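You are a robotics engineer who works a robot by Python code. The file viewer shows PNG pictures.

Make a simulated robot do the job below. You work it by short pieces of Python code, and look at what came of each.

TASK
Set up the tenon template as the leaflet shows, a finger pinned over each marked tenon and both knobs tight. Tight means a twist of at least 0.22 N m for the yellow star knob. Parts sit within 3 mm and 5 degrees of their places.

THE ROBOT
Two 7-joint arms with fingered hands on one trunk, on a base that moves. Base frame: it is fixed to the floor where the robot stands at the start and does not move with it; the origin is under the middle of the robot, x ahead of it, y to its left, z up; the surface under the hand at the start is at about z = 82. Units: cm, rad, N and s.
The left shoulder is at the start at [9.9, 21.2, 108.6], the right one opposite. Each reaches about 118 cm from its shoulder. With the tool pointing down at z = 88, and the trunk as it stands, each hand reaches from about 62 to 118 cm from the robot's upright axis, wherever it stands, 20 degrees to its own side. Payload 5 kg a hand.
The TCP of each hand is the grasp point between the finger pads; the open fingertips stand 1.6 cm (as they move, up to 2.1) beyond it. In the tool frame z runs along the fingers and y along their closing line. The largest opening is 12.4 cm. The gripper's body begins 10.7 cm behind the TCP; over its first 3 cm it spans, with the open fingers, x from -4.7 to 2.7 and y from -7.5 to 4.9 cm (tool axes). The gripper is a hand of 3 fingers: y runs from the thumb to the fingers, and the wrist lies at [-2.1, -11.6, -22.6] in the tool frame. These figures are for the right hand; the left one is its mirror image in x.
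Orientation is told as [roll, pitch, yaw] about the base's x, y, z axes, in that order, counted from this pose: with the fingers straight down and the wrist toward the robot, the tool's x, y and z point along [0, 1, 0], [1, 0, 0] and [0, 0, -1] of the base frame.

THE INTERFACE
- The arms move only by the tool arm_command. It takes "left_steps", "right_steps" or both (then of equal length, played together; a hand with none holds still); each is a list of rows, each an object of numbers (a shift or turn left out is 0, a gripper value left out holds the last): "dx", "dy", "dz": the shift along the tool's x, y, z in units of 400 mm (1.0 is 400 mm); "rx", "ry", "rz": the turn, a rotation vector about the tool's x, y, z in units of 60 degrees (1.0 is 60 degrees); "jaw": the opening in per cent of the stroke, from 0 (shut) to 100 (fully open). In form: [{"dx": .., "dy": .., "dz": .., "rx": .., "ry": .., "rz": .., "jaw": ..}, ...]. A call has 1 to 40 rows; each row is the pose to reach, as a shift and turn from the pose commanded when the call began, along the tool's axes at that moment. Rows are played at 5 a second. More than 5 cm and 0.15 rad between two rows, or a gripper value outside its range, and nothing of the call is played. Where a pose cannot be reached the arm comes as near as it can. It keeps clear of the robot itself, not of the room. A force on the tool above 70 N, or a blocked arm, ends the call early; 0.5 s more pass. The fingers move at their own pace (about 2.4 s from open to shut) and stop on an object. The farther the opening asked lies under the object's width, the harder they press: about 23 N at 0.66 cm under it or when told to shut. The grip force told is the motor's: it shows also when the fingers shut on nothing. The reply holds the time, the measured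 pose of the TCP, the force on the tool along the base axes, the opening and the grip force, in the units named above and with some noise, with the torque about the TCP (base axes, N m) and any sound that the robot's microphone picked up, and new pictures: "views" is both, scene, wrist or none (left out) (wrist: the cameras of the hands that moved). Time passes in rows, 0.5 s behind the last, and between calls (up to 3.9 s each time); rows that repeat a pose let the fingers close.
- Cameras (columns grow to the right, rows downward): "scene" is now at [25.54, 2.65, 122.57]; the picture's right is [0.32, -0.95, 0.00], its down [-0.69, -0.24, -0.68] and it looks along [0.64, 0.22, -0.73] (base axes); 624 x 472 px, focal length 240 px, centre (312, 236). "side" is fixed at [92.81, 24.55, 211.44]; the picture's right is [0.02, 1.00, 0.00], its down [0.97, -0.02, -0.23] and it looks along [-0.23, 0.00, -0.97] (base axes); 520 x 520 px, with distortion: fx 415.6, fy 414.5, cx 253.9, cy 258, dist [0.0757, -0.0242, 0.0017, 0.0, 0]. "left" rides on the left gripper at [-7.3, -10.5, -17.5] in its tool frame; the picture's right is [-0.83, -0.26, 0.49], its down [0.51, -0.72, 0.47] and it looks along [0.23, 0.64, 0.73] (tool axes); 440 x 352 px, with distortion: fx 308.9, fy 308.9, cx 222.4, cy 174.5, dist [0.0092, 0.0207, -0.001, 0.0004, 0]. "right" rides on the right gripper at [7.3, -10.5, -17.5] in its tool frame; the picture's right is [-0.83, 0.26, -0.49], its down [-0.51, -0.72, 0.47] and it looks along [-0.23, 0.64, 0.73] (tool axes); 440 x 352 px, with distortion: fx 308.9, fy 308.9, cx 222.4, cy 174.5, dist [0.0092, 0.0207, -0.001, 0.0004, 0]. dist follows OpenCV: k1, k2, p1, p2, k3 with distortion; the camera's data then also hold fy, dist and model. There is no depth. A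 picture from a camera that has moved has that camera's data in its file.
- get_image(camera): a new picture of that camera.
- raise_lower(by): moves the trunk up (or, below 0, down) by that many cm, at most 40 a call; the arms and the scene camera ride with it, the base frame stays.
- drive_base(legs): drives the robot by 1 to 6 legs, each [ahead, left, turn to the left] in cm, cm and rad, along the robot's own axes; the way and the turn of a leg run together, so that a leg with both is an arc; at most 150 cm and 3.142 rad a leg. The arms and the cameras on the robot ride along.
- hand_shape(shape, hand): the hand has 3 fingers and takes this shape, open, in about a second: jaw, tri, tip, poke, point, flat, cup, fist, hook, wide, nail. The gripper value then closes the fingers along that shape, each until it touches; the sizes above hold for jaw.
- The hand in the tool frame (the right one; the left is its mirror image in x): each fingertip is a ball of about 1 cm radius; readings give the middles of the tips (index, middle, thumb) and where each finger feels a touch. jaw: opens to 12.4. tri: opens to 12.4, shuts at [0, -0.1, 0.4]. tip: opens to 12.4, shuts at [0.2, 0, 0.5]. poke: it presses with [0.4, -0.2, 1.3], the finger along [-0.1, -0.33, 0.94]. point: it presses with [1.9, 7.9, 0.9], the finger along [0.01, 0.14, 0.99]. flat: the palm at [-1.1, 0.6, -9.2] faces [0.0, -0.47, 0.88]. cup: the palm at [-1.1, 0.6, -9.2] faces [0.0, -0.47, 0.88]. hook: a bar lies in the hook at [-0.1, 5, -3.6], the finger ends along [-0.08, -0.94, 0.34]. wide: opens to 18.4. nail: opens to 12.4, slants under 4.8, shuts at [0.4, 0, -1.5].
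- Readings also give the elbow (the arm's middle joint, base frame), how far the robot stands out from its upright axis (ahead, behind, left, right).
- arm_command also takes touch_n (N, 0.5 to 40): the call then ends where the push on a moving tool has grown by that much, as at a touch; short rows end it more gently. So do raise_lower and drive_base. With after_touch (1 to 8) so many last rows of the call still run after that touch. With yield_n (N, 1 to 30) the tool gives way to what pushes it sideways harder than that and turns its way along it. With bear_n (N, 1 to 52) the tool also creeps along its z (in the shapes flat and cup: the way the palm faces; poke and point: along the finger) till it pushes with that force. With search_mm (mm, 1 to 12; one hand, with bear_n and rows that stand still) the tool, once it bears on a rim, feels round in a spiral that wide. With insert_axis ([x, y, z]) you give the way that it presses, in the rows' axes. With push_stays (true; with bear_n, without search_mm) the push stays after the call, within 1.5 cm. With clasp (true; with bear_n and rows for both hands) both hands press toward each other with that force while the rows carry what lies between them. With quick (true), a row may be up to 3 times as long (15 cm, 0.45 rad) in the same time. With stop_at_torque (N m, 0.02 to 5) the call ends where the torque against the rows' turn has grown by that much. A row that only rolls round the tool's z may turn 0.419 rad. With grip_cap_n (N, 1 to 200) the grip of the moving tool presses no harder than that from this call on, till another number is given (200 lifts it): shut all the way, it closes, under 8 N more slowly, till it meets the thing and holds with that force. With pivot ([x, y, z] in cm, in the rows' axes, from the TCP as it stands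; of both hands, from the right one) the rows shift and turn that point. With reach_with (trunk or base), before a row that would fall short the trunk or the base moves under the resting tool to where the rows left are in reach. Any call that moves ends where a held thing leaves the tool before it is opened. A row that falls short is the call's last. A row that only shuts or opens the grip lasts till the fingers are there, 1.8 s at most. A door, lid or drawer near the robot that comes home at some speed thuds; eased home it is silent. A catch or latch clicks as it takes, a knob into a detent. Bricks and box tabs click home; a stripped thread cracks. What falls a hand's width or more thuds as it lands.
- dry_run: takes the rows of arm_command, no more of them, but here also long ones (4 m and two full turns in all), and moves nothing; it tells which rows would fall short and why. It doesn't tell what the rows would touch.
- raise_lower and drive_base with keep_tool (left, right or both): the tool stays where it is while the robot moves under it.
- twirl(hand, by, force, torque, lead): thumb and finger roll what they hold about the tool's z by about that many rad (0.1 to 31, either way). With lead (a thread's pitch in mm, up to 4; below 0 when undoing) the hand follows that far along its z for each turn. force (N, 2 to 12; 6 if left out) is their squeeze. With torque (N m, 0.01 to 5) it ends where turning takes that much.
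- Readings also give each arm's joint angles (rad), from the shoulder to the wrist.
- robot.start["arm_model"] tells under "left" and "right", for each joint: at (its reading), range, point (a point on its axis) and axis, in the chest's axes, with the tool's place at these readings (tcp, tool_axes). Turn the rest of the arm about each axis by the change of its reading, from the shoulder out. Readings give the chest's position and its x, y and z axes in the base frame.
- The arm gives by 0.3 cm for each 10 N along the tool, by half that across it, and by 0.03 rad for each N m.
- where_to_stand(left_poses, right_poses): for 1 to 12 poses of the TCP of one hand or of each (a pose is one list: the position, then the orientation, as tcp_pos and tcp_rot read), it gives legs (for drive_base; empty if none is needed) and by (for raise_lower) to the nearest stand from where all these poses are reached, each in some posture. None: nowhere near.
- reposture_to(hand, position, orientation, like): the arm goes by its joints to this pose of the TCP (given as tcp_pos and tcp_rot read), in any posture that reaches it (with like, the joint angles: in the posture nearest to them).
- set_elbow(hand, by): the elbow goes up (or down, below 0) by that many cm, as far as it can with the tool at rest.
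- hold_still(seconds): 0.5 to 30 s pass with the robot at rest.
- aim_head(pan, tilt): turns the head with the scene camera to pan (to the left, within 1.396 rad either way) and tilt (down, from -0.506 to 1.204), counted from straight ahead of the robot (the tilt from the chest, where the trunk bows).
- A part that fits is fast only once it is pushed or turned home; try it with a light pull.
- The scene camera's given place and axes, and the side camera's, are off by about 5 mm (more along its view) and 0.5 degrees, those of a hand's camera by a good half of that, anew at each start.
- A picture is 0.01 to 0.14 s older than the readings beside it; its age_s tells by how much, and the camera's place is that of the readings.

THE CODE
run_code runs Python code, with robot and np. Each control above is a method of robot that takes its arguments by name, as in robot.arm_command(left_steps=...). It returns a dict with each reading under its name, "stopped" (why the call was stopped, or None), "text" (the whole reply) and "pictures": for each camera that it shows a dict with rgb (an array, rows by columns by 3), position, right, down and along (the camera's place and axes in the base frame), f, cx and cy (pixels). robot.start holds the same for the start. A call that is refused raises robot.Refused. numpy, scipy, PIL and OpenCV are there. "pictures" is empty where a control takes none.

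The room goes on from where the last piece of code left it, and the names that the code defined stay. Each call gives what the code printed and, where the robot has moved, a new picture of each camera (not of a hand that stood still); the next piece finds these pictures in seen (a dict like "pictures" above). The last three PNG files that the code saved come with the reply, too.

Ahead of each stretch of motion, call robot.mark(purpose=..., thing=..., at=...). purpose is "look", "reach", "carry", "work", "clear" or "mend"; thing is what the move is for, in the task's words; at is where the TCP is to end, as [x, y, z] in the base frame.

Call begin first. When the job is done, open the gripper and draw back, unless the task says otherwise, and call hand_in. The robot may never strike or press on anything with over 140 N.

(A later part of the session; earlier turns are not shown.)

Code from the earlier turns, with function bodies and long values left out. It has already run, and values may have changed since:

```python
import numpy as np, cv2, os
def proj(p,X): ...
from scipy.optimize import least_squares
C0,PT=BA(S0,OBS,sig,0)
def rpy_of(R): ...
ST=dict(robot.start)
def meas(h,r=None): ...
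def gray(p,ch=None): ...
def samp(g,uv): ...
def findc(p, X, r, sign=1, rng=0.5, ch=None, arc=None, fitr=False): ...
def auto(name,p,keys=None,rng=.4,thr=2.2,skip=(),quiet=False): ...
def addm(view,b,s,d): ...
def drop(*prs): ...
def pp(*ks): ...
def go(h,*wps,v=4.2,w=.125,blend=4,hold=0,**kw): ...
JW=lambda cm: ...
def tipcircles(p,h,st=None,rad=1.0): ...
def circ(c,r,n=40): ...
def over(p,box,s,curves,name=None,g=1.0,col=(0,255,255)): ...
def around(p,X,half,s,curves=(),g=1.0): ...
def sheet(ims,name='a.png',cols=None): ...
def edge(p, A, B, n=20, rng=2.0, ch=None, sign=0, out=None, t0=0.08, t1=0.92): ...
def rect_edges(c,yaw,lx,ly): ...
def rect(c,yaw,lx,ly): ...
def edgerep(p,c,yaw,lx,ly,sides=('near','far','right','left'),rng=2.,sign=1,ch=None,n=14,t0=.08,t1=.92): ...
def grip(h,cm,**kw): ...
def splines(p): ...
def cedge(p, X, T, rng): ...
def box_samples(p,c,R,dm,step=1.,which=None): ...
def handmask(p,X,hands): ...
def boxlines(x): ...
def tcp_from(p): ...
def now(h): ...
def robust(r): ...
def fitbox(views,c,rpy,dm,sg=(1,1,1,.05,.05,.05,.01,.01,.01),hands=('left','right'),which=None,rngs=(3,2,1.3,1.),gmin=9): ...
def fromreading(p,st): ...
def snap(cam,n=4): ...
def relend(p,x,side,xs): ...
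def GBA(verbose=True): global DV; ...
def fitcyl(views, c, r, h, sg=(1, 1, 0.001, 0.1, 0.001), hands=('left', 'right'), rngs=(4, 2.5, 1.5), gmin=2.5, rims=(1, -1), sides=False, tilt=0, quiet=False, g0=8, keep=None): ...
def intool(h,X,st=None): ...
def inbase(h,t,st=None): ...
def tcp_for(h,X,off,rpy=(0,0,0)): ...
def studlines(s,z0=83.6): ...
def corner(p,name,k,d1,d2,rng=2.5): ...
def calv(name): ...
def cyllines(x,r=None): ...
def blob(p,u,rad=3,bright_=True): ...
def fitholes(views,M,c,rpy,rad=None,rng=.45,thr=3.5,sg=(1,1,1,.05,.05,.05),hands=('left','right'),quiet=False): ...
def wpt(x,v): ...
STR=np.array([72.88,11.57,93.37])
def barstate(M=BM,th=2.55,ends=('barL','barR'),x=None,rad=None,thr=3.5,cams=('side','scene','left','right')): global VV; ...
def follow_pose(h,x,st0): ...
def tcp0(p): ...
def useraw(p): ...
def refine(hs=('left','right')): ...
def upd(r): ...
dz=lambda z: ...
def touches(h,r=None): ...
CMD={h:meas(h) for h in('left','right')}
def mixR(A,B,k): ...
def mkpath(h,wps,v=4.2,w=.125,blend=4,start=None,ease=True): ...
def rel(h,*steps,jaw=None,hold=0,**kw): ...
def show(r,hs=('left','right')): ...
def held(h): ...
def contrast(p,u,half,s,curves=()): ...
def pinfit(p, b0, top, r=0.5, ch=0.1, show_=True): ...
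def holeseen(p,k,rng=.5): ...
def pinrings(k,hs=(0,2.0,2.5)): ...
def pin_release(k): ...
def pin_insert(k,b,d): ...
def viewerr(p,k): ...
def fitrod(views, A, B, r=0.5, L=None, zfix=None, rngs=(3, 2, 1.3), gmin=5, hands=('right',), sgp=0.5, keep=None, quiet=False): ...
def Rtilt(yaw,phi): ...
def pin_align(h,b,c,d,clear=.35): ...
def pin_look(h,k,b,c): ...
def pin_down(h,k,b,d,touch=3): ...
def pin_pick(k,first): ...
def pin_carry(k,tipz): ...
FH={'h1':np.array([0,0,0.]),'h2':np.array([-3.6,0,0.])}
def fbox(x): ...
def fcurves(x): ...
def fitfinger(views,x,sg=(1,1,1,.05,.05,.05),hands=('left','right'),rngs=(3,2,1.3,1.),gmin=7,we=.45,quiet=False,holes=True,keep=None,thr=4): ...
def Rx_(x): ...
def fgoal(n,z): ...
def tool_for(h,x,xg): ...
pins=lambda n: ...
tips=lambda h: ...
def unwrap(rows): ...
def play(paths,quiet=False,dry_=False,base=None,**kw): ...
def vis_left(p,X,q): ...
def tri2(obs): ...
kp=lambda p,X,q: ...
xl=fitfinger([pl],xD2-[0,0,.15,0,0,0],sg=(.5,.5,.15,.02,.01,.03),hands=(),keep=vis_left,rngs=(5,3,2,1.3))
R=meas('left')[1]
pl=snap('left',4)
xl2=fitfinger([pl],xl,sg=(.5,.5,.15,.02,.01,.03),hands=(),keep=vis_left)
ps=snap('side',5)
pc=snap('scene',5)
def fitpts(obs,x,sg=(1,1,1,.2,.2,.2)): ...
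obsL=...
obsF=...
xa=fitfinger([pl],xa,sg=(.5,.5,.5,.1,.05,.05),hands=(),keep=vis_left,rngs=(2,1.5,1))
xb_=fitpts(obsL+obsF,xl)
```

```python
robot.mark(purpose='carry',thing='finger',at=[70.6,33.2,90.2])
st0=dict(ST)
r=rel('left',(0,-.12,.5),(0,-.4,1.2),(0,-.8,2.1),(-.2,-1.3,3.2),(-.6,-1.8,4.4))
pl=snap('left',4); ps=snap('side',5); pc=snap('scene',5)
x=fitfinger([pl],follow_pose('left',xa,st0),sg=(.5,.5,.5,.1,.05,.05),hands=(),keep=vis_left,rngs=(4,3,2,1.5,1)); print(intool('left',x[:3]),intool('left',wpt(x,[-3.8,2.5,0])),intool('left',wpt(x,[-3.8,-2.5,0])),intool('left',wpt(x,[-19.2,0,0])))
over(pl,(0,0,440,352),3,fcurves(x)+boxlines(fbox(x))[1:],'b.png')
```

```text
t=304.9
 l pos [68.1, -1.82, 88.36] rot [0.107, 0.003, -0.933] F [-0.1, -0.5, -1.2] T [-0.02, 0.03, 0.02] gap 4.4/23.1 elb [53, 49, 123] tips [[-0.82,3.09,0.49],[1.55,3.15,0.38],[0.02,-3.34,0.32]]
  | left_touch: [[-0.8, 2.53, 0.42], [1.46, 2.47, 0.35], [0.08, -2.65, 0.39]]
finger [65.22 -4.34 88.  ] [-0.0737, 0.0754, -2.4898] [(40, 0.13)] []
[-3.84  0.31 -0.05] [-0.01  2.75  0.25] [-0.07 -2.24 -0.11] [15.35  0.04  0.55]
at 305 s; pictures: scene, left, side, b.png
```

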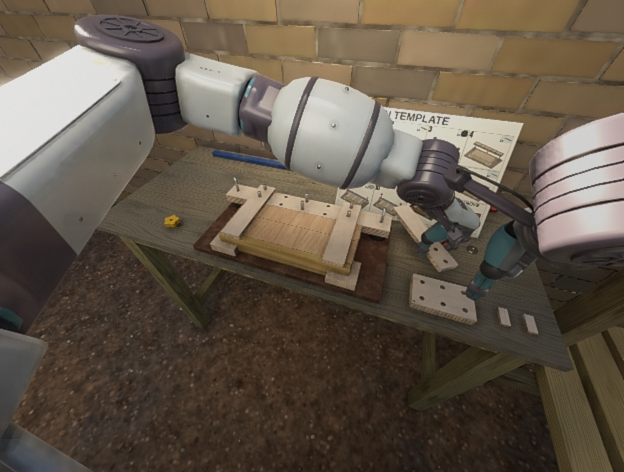

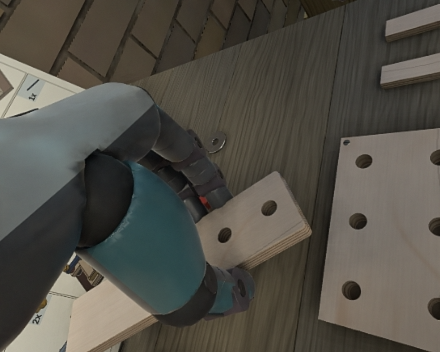

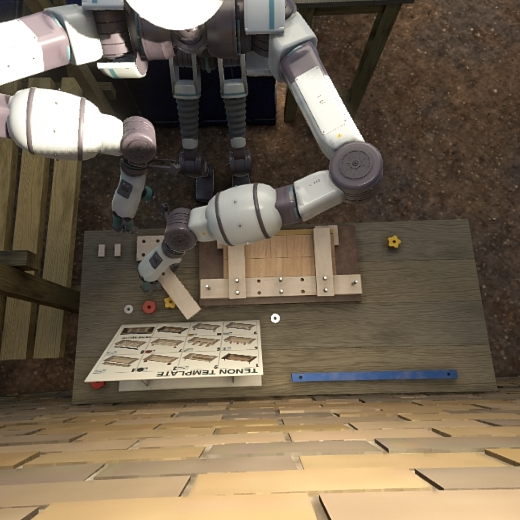

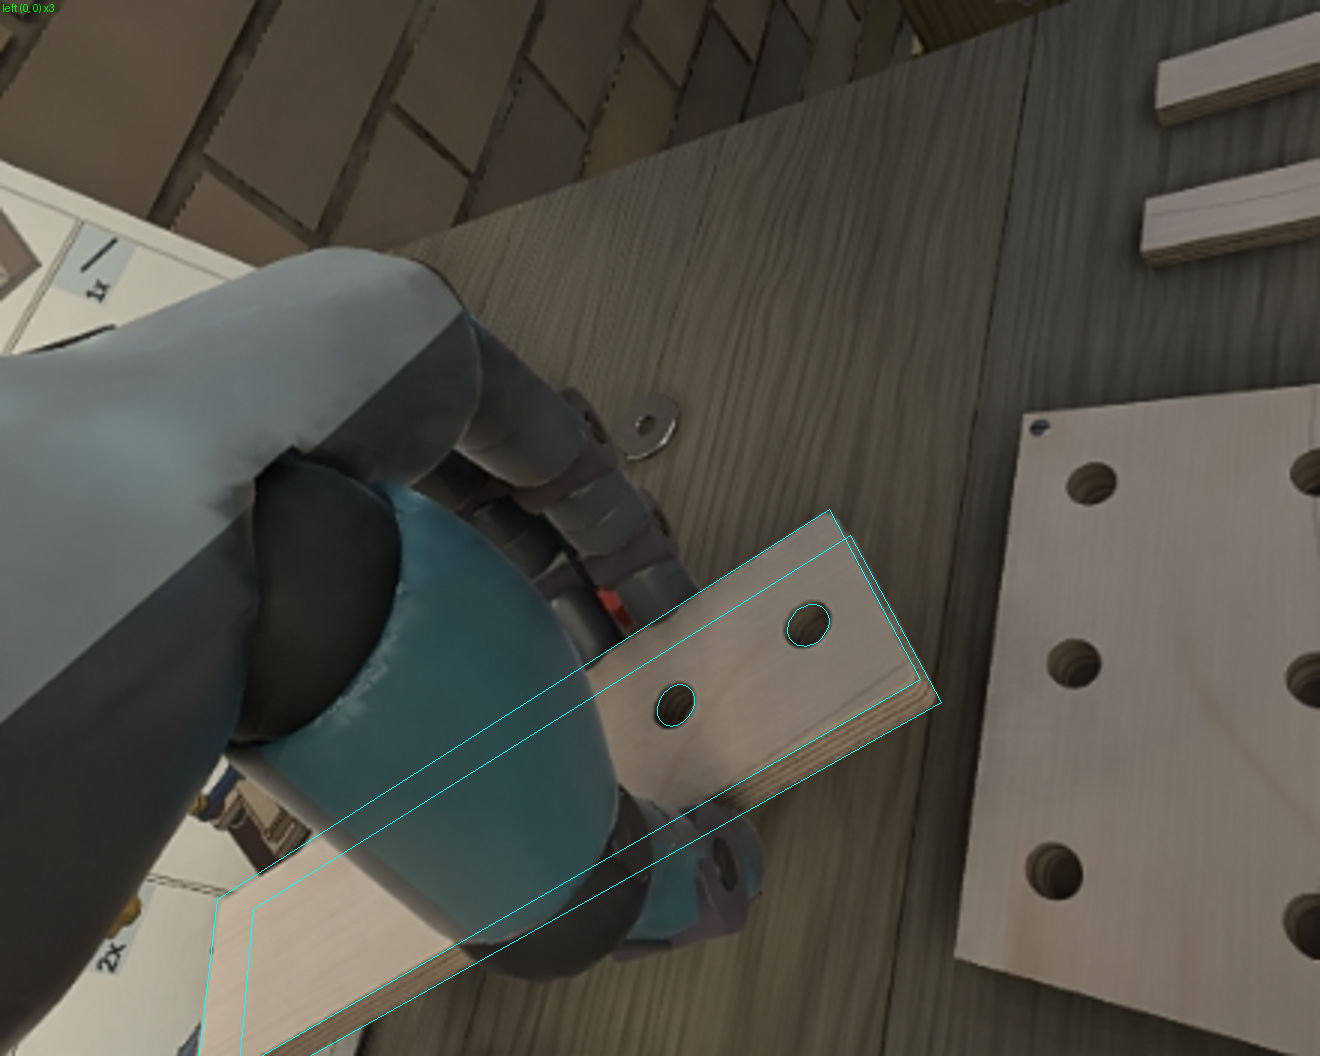

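```python
tp,tr=tool_for('left',x,fgoal(2,93.7)+[-.25,.25,0,0,0,0]); print(tp,tr)
st0=dict(ST); p0,R0=CMD['left']; e0=rpy_of(R0)
wp=[([p0[0],p0[1]+.5,96.5],[.06,0,-.9]),([70,14,98],[0,0,.2]),([tp[0],tp[1]-1,97],[tr[0],tr[1],tr[2]-.12]),(tp,tr)]
dr=go('left',*wp,dry_=True,v=2.8,w=.1,blend=3); print(dr,len(mkpath('left',wp,2.8,.1,3)))
off=np.array([intool('left',c_) for c_ in np.concatenate(boxlines(fbox(x)))]); gx,gy=np.meshgrid(np.linspace(-19.2,1.6,15),np.linspace(-2.5,2.5,5)); bot=np.array([intool('left',wpt(x,[a,b_,-1.2])) for a,b_ in zip(gx.ravel(),gy.ravel())])
m=9;ms=9
for pos_,R_,_ in mkpath('left',wp,1,.03,3):
    C=pos_+off@R_.T; C=C[C[:,1]<28]
    if len(C): m=min(m,(-((C[:,0]-81.8)*.866-(C[:,2]-82.7)*.5)).min())
    ms=min(ms,np.linalg.norm(pos_+bot@R_.T-STR,axis=1).min())
print('leaflet',m,'stud',ms)
if m>2 and ms>1.8 and dr.startswith('every'):
    r=go('left',*wp,v=2.8,w=.1,blend=3,hold=1)
    xr=follow_pose('left',x,st0); print('by readings',xr)
    ps=snap('side',8); pc=snap('scene',4); pl=snap('left',4)
    xh=fitfinger([pl],xr,sg=(.3,.3,.2,.03,.03,.03),hands=(),keep=vis_left,thr=3); print(intool('left',xh[:3]))
    xs=fitfinger([ps,pc],xh,sg=(1,1,.3,.02,.02,.02),holes=False,gmin=5)
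    for k in FH:
        cc,uv,s,rr=findc(ps,wpt(xs,FH[k]),.48,rng=.3,arc=(100,260)); print(k,cc,s, 'left cam',findc(pl,wpt(xh,FH[k]),.55,rng=.3,fitr=True)[::3])
    for k in('Bn1','Bf1','Bn3','Bf3'): print(k,holeseen(ps,k)[0]-PT[k],holeseen(pl,k)[0]-PT[k],holeseen(pl,k)[1])
    over(pl,(0,0,440,352),2.5,fcurves(xh)+pins(2),'b.png')
    sheet([around(ps,wpt(xs,[-5,0,0]),(25,35),13,fcurves(xs)+pins(2)),around(pc,wpt(xs,[-7,0,0]),(35,35),13,fcurves(xs)+pins(2))])
```

```text
[70.44 33.11 93.75] [ 0.03 -0.07  1.56]
every row is in reach 35
leaflet 6.6060062711065335 stud 1.0613767732594566
at 305 s; pictures: scene, side
```

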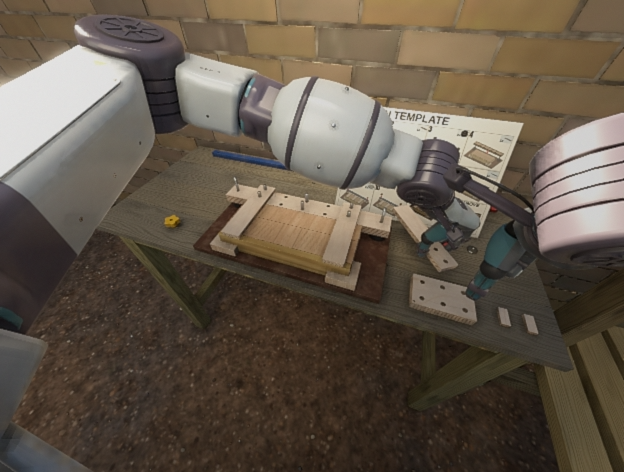

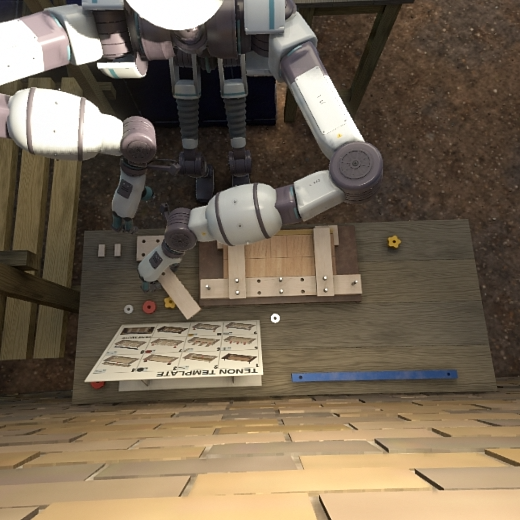

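```python
wp=[([p0[0],p0[1]+.3,98],[.07,0,-.9]),([70,14,99.3],[.04,-.03,.2]),([tp[0],tp[1]-1,97.3],[tr[0],tr[1],tr[2]-.12]),(tp,tr)]
dr=go('left',*wp,dry_=True,v=2.8,w=.1,blend=3); print(dr,len(mkpath('left',wp,2.8,.1,3)))
ms=min(np.linalg.norm(pos_+bot@R_.T-STR,axis=1).min() for pos_,R_,_ in mkpath('left',wp,1,.03,3)); print('stud',ms)
if ms>1.8 and dr.startswith('every'):
    r=go('left',*wp,v=2.8,w=.1,blend=3,hold=1)
    xr=follow_pose('left',x,st0); print('by readings',xr)
    ps=snap('side',8); pc=snap('scene',4); pl=snap('left',4)
    xh=fitfinger([pl],xr,sg=(.3,.3,.2,.03,.03,.03),hands=(),keep=vis_left,thr=3); print(intool('left',xh[:3]))
    xs=fitfinger([ps,pc],xh,sg=(1,1,.3,.02,.02,.02),holes=False,gmin=5)
    for k in FH:
        cc,uv,s,rr=findc(ps,wpt(xs,FH[k]),.48,rng=.3,arc=(100,260)); print(k,cc,s, 'left cam',findc(pl,wpt(xh,FH[k]),.55,rng=.3,fitr=True)[::3])
    for k in('Bn1','Bf1','Bn3','Bf3'): print(k,holeseen(ps,k)[0]-PT[k],holeseen(pl,k)[0]-PT[k],holeseen(pl,k)[1])
    over(pl,(0,0,440,352),2.5,fcurves(xh)+pins(2),'b.png')
    sheet([around(ps,wpt(xs,[-5,0,0]),(25,35),13,fcurves(xs)+pins(2)),around(pc,wpt(xs,[-7,0,0]),(35,35),13,fcurves(xs)+pins(2))])
```

```text
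every row is in reach 35
stud 0.29215022895668075
at 305 s; pictures: scene, side
```

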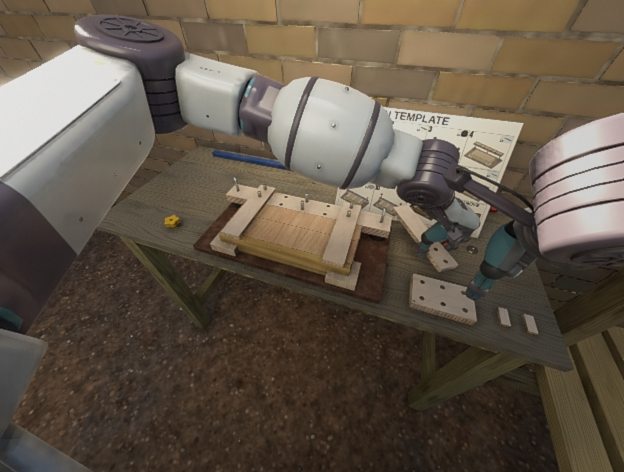

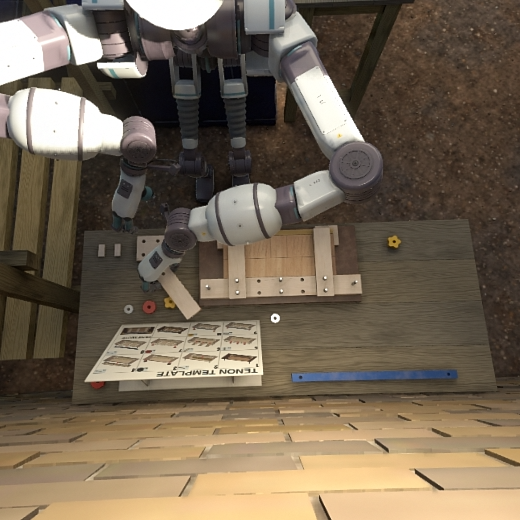

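```python
print(STR,p0,e0,bot.min(0),bot.max(0))
for pos_,R_,_ in mkpath('left',wp,2.8,.1,3):
    B_=pos_+bot@R_.T; dd=np.linalg.norm(B_-STR,axis=1); print(pos_.round(1),rpy_of(R_).round(2),dd.min().round(2),B_[dd.argmin()].round(1))
```

```text
[72.88 11.57 93.37] [68.11 -1.84 88.25] [0. 0. 0.] [ -5.15 -13.8    0.36] [10.82  6.01  3.13]
[68.1 -1.8 88.7] [ 0.    0.   -0.04] 6.7 [71.2 11.9 86.9]
[68.1 -1.8 89.6] [ 0.01  0.   -0.13] 5.51 [72.3 11.7 87.9]
[68.1 -1.8 90.7] [ 0.02  0.   -0.23] 4.25 [72.4 11.5 89.1]
[68.1 -1.7 91.8] [ 0.03  0.   -0.32] 2.99 [72.5 11.4 90.4]
[68.1 -1.7 92.8] [ 0.03  0.   -0.42] 1.73 [72.6 11.5 91.7]
[68.1 -1.7 93.9] [ 0.04  0.   -0.52] 0.46 [72.8 11.6 92.9]
[68.1 -1.6 94.9] [ 0.05  0.   -0.62] 1.47 [74.1 11.1 94.1]
[68.1 -1.6 96. ] [ 0.06  0.   -0.72] 3.22 [74.3  9.4 95.2]
[68.1 -1.5 97.1] [ 0.06 -0.   -0.81] 4.83 [75.4  8.8 96.4]
[68.3 -0.  98.1] [ 0.07 -0.   -0.79] 4.82 [74.3  9.4 97.4]
[68.5  1.4 98.2] [ 0.06 -0.01 -0.69] 4.19 [73.5 11.3 97.5]
[68.6  2.8 98.4] [ 0.06 -0.01 -0.6 ] 4.1 [72.9 11.2 97.5]
[68.8  4.1 98.5] [ 0.06 -0.01 -0.5 ] 4.09 [72.7 11.1 97.4]
[69.   5.5 98.6] [ 0.06 -0.01 -0.4 ] 4.09 [72.7 11.  97.4]
[69.1  6.9 98.7] [ 0.05 -0.02 -0.3 ] 4.1 [73.1 10.9 97.4]
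[69.3  8.3 98.8] [ 0.05 -0.02 -0.2 ] 4.15 [72.6 11.2 97.5]
[69.5  9.7 98.9] [ 0.05 -0.02 -0.1 ] 4.25 [72.3 11.5 97.6]
[69.6 11.1 99.1] [ 0.05 -0.02 -0.01] 4.35 [72.3 11.6 97.7]
[69.8 12.5 99.2] [ 0.04 -0.03  0.09] 4.43 [72.6 11.8 97.8]
[70.  13.9 99.2] [ 0.04 -0.03  0.19] 4.5 [73.1 12.  97.8]
[70.  15.3 99.2] [ 0.04 -0.03  0.29] 4.47 [72.6 12.  97.8]
[70.1 16.7 99. ] [ 0.04 -0.04  0.39] 4.36 [72.4 11.8 97.7]
[70.1 18.2 98.8] [ 0.04 -0.04  0.49] 4.55 [71.8 12.9 97.6]
[70.1 19.6 98.7] [ 0.04 -0.04  0.58] 4.93 [71.3 13.8 97.5]
[70.2 21.  98.5] [ 0.04 -0.05  0.68] 5.58 [71.9 15.4 97.3]
[70.2 22.5 98.4] [ 0.04 -0.05  0.78] 6.65 [72.5 17.  97.1]
[70.2 23.9 98.2] [ 0.04 -0.05  0.88] 8.02 [73.1 18.7 97. ]
[70.3 25.3 98. ] [ 0.04 -0.06  0.98] 9.57 [73.6 20.5 96.8]
[70.3 26.8 97.9] [ 0.03 -0.06  1.07] 11.24 [74.1 22.3 96.7]
[70.3 28.2 97.7] [ 0.03 -0.06  1.17] 13.01 [74.6 24.1 96.5]
[70.4 29.6 97.6] [ 0.03 -0.07  1.27] 14.83 [75.  26.  96.3]
[70.4 31.1 97.4] [ 0.03 -0.07  1.37] 16.69 [75.3 27.8 96.1]
[70.4 32.3 96.3] [ 0.03 -0.07  1.47] 18.27 [74.2 29.7 95.1]
[70.4 32.9 94.5] [ 0.03 -0.07  1.53] 19.02 [72.9 30.6 93.3]
[70.4 33.1 93.8] [ 0.03 -0.07  1.56] 19.33 [72.9 30.9 92.5]
at 305 s; pictures: none, as the robot has not moved
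```

```python
R0=np.array([[0,1,0],[1,0,0],[0,0,-1.]])
print(rpy_of(CMD['left'][1]),ST['left_tcp_rot'],rpy_of(CMD['right'][1]),ST['right_tcp_rot'])
tp,tr=tool_for('left',x,fgoal(2,93.7)+[-.25,.25,0,0,0,0]); print(tp,tr)
off=np.array([intool('left',c_) for c_ in np.concatenate(boxlines(fbox(x)))]); bot=np.array([intool('left',wpt(x,[a,b_,-1.2])) for a,b_ in zip(gx.ravel(),gy.ravel())]); print(bot.min(0),bot.max(0))
wp=[([p0[0],p0[1]+.3,97],[.07,0,-.9]),([70,14,98.3],[.04,-.03,.2]),([tp[0],tp[1]-1,97],[tr[0],tr[1],tr[2]-.12]),(tp,tr)]
dr=go('left',*wp,dry_=True,v=2.8,w=.1,blend=3); print(dr,len(mkpath('left',wp,2.8,.1,3)))
m=9;ms=9
for pos_,R_,_ in mkpath('left',wp,1,.03,3):
    C=pos_+off@R_.T; C=C[C[:,1]<28]
    if len(C): m=min(m,(-((C[:,0]-81.8)*.866-(C[:,2]-82.7)*.5)).min())
    ms=min(ms,np.linalg.norm(pos_+bot@R_.T-STR,axis=1).min())
print('leaflet',m,'stud',ms)
```

```text
[ 0.11  0.   -0.93] [0.1066, 0.0033, -0.9331] [ 0.    0.01 -0.61] [-0.0004, -0.0002, -0.6108]
[70.44 33.11 93.75] [ 0.03 -0.07  1.56]
[-5.5  -2.54  0.92] [15.34  2.74  1.93]
every row is in reach 30
leaflet 2.685495520362145 stud 3.086513885057854
at 305 s; pictures: scene, side
```

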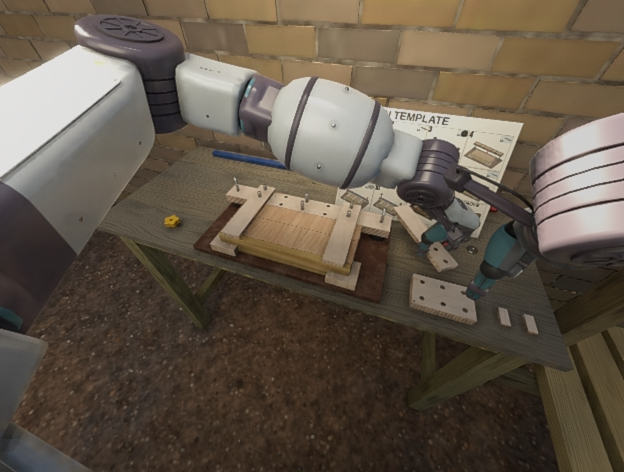

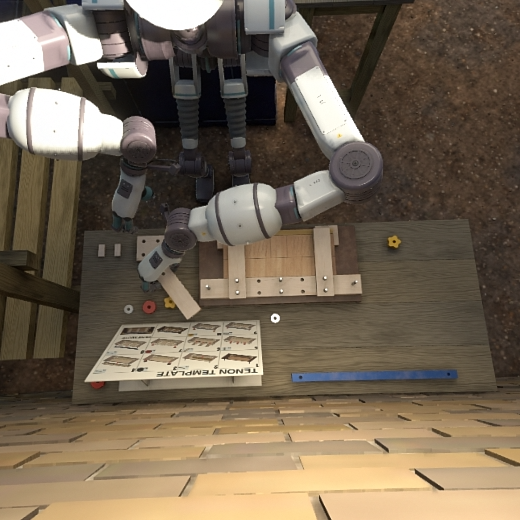

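```python
r=go('left',*wp,v=2.8,w=.1,blend=3,hold=1)
xr=follow_pose('left',x,st0); print('by readings',xr)
ps=snap('side',8); pc=snap('scene',4); pl=snap('left',4)
xh=fitfinger([pl],xr,sg=(.3,.3,.2,.03,.03,.03),hands=(),keep=vis_left,thr=3); print(intool('left',xh[:3]))
xs=fitfinger([ps,pc],xh,sg=(1,1,.3,.02,.02,.02),holes=False,gmin=5)
for k in FH:
    cc,uv,s,rr=findc(ps,wpt(xs,FH[k]),.48,rng=.3,arc=(100,260)); print(k,cc,s, 'left cam',findc(pl,wpt(xh,FH[k]),.55,rng=.3,fitr=True)[::3])
for k in('Bn1','Bf1','Bn3','Bf3'): print(k,holeseen(ps,k)[0]-PT[k],holeseen(pl,k)[0]-PT[k],holeseen(pl,k)[1])
over(pl,(0,0,440,352),2.5,fcurves(xh)+pins(2),'b.png')
sheet([around(ps,wpt(xs,[-5,0,0]),(25,35),13,fcurves(xs)+pins(2)),around(pc,wpt(xs,[-7,0,0]),(35,35),13,fcurves(xs)+pins(2))])
```

```text
t=311.4
 l pos [70.57, 32.82, 93.72] rot [0.029, -0.069, 1.554] F [0.0, -0.5, -0.8] T [0.02, -0.07, 0.01] gap 4.39/22.7 elb [48, 56, 131] tips [[-0.82,3.09,0.49],[1.6,3.28,0.39],[0.02,-3.34,0.32]]
  | left_touch: [[-0.85, 2.53, 0.32], [1.53, 2.43, 0.4], [0.04, -2.52, 0.36]]
by readings [74.41 33.07 93.68 -0.   -0.   -0.  ]
finger [74.42 33.01 93.88] [-0.0268, -0.02, 0.0022] [(38, 0.16)] [('left', 'h1', [-0.3, 1.8]), ('left', 'h2', [0.8, -0.9])]
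[-3.84  0.27 -0.25]
finger [74.54 33.05 93.83] [-0.0219, -0.0343, -0.005] [(28, 0.43), (51, 0.08)] []
h1 [74.48 33.03 93.83] 6.9575815397556795 left cam (array([74.42, 33.03, 93.88]), np.float64(0.5535237128169724))
h2 [71.3  31.85 93.71] 2.5062134152609508 left cam (array([70.81, 33.02, 93.81]), np.float64(0.5451687313457977))
Bn1 [ 0.   -0.01  0.  ] [-0.26  0.01  0.  ] 5.874148549146499
Bf1 [-0.08  0.08  0.  ] [-0.27 -0.01  0.  ] 7.969390903923357
Bn3 [-0.04  0.19  0.  ] [-0.45  0.16  0.  ] 1.2687492227005006
Bf3 [-0.09  0.1   0.  ] [-0.32  0.07  0.  ] 1.5181670479839429
at 311 s; pictures: scene, left, side, b.png, a.png
```

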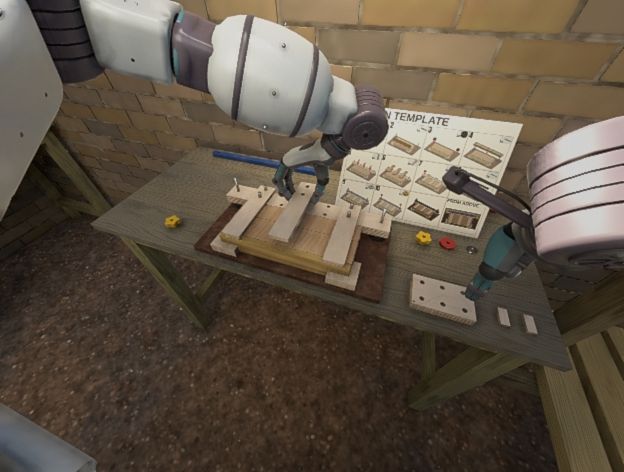

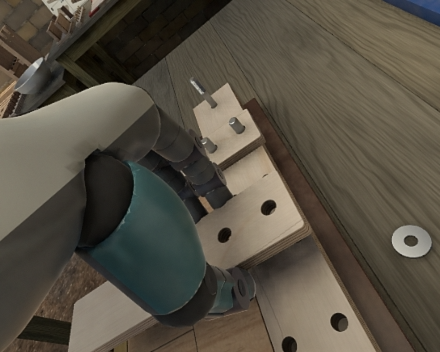

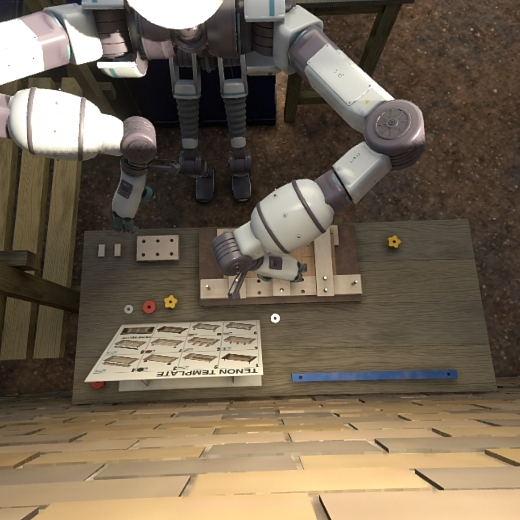

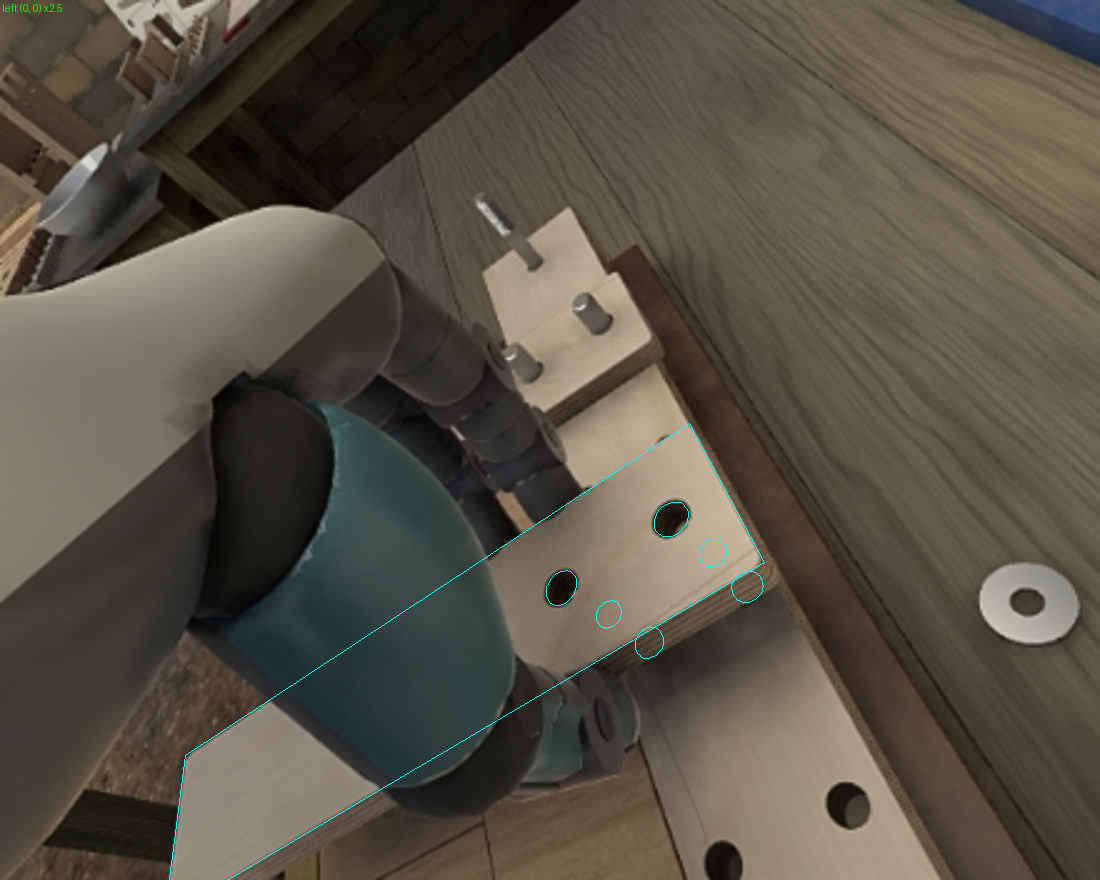

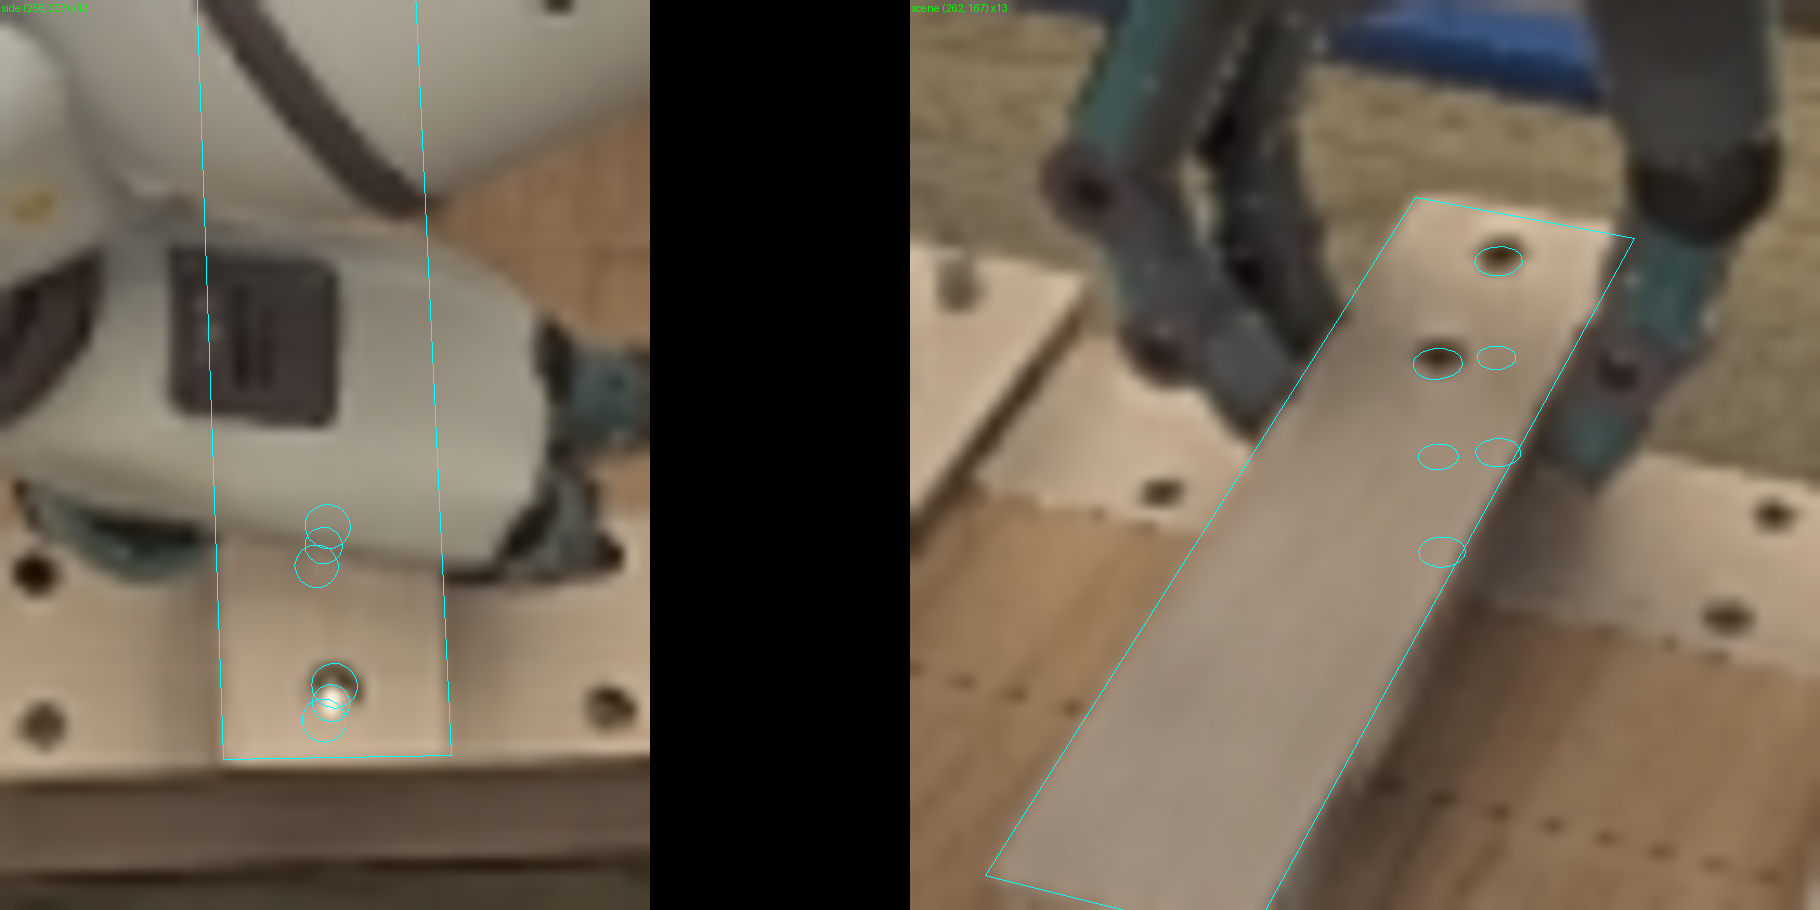

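```python
robot.mark(purpose='work',thing='finger',at=[70.45,33.0,90.3])
a=np.array([-.1,.14,0,.012,.025,.004]); st1=dict(ST); x=xs.copy()
r=rel('left',*[a+[0,0,-z,0,0,0] for z in (.25,.6,.9,1.2,1.45,1.7,1.9)],touch_n=2.5)
xr=follow_pose('left',x,st1); print('by readings',xr)
ps=snap('side',8); pl2=snap('left',4)
sheet([around(ps,wpt(xr,[-1.8,0,0]),(16,20),20,fcurves(xr)+pins(2)),over(pl2,(180,140,340,300),5,[])])
```

```text
t=313.2
 l pos [70.42, 32.98, 91.88] rot [0.061, -0.082, 1.555] F [-0.5, 0.2, -0.5] T [-0.04, -0.01, -0.02] gap 4.39/22.6 elb [48, 55, 130] tips [[-0.82,3.09,0.49],[1.6,3.28,0.39],[0.02,-3.34,0.32]]
  | left_touch: [[-0.79, 2.44, 0.41], [1.62, 2.47, 0.37], [0.05, -2.62, 0.34]]
by readings [74.38 33.23 91.86 -0.01 -0.   -0.  ]
at 313 s; pictures: scene, left, side, a.png
```

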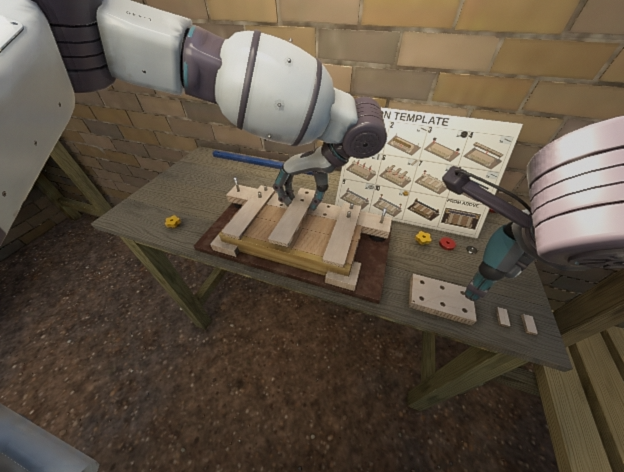

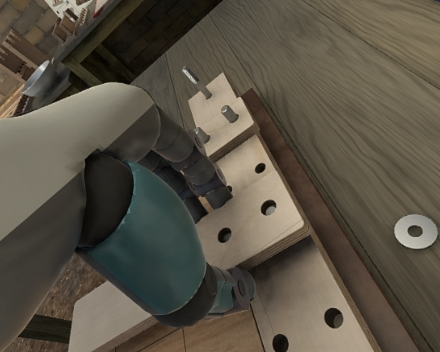

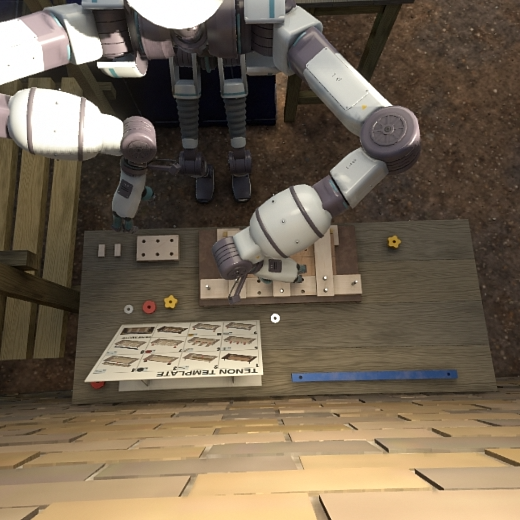

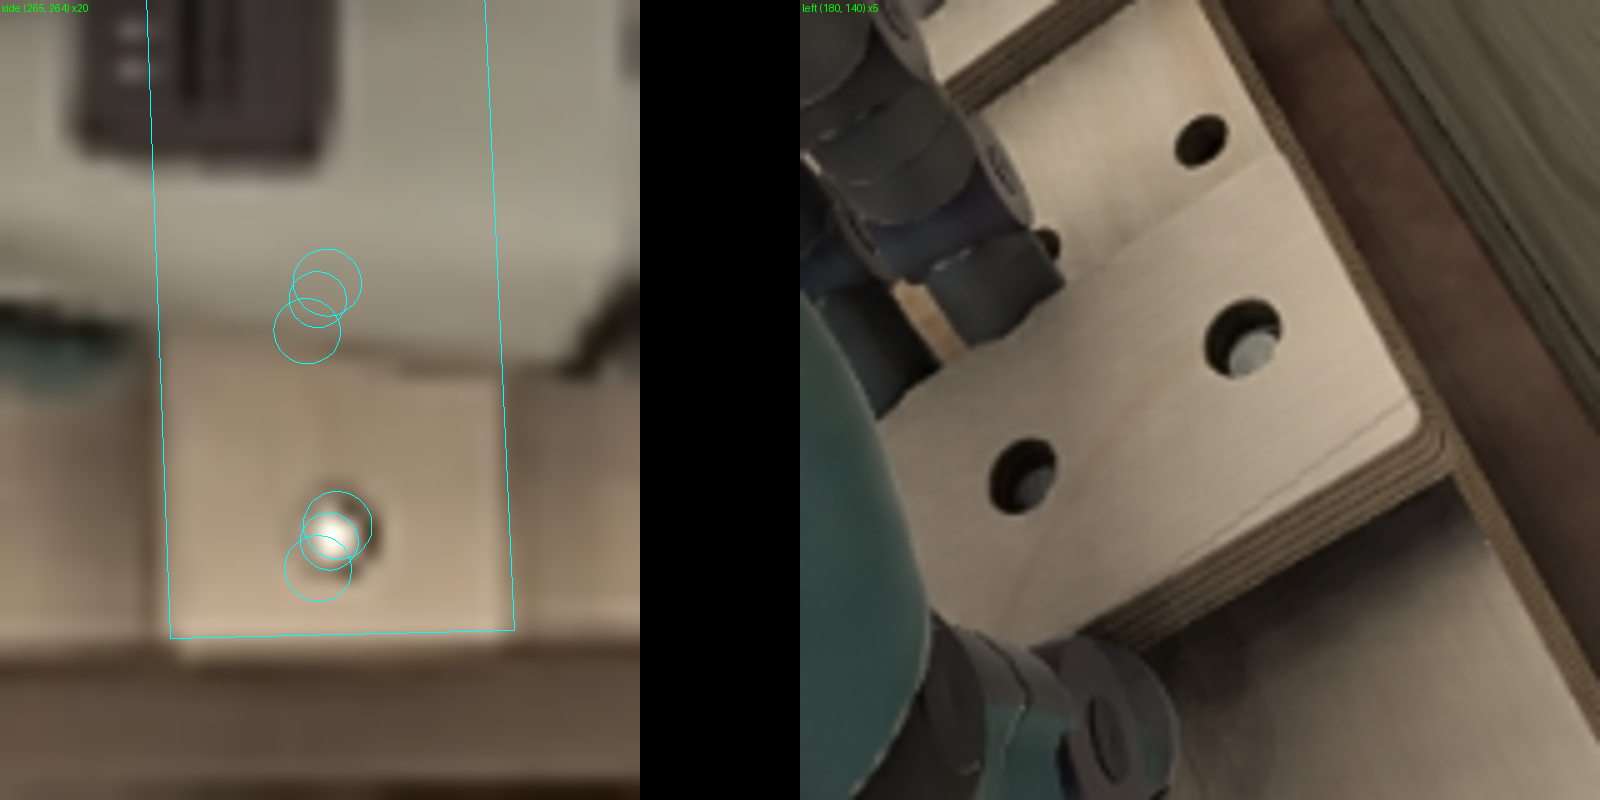

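```python
r=rel('left',*[[0,-.07,-z] for z in (.35,.75,1.05,1.3,1.5,1.7)],touch_n=3)
robot.mark(purpose='clear',thing='finger',at=meas('left')[0].round(1).tolist())
r=rel('left',(0,0,.08),jaw=JW(6.4),hold=2)
ps=snap('side',6); pl=snap('left',4); pc=snap('scene',4)
sheet([around(pc,[64,33,90],(40,40),9,fcurves(fgoal(2,89.92))),over(pl,(40,110,340,352),3,[])])
```

```text
t=314.8 STOP: stopped in row 6 (left hand): the force on the tool changed by as much
 l pos [70.46, 33.03, 90.72] rot [0.061, -0.081, 1.556] F [0.8, 0.3, 0.9] T [0.01, -0.04, -0.01] gap 4.39/23.0 elb [49, 55, 129] tips [[-0.82,3.09,0.49],[1.6,3.28,0.39],[0.02,-3.34,0.32]]
  | left_touch: [[-0.8, 2.45, 0.44], [1.67, 2.53, 0.37], [-0.05, -2.63, 0.52]]
t=316.9
 l pos [70.4, 32.9, 90.75] rot [0.063, -0.079, 1.553] F [-0.5, -1.0, 3.0] T [-0.15, 0.01, -0.03] gap 6.67/0.0 elb [49, 55, 129] tips [[-0.83,4.21,0.51],[1.49,4.11,0.51],[-0.06,-4.57,0.41]]
  | left_mean force: [-0.03, -0.16, 2.27] | left_touch: [-, -, [-0.49, -5.07, 1.57]]
at 317 s; pictures: scene, left, side, a.png
```

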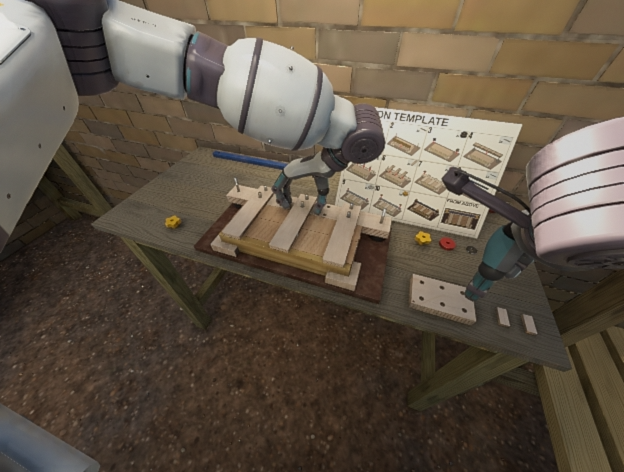

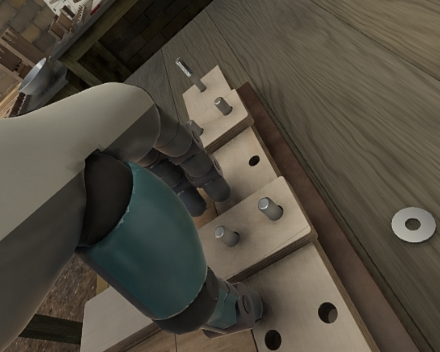

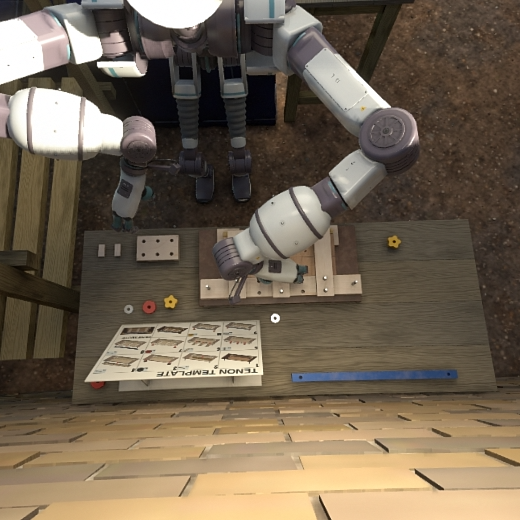

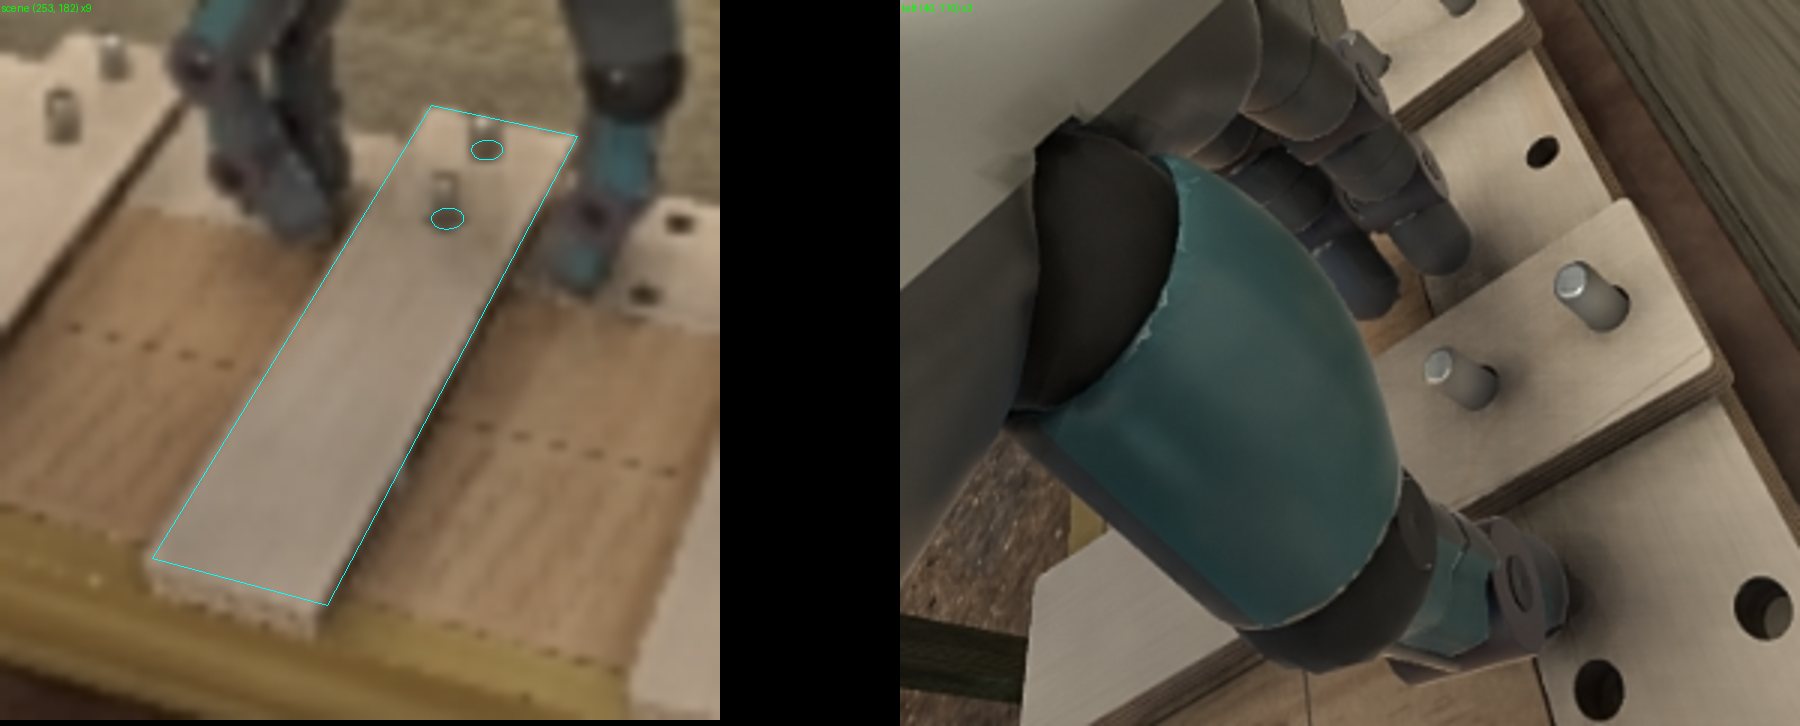

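```python
ps=snap('side',6); pc=snap('scene',6)
pos,R=meas('left')
def tl(v): return pos+np.array(v,float)@R.T
gridl=[tl([[1.55,y,-10],[1.55,y,2]]) for y in (4,5,6,7,8)]+[tl([[1.55,0,z],[1.55,8,z]]) for z in (0,-2,-4,-6,-8)]
wl=lambda x:np.array([[x,y,81.85] for y in np.linspace(-30,95,40)])
sheet([around(pc,tl([1.5,3,-4]),(26,30),16,gridl),around(ps,tl([1.5,3,-4]),(26,30),16,gridl)])
sheet([over(ps,(50,350,280,430),8,[wl(104),wl(105),circ(PT['redB'],2)]),over(ps,(280,350,510,430),8,[wl(104),wl(105)])],'b.png',1)
over(pc,(180,130,340,200),10,[wl(104),wl(105)],'c.png')
```

```text
at 317 s; pictures: a.png, b.png, c.png
```

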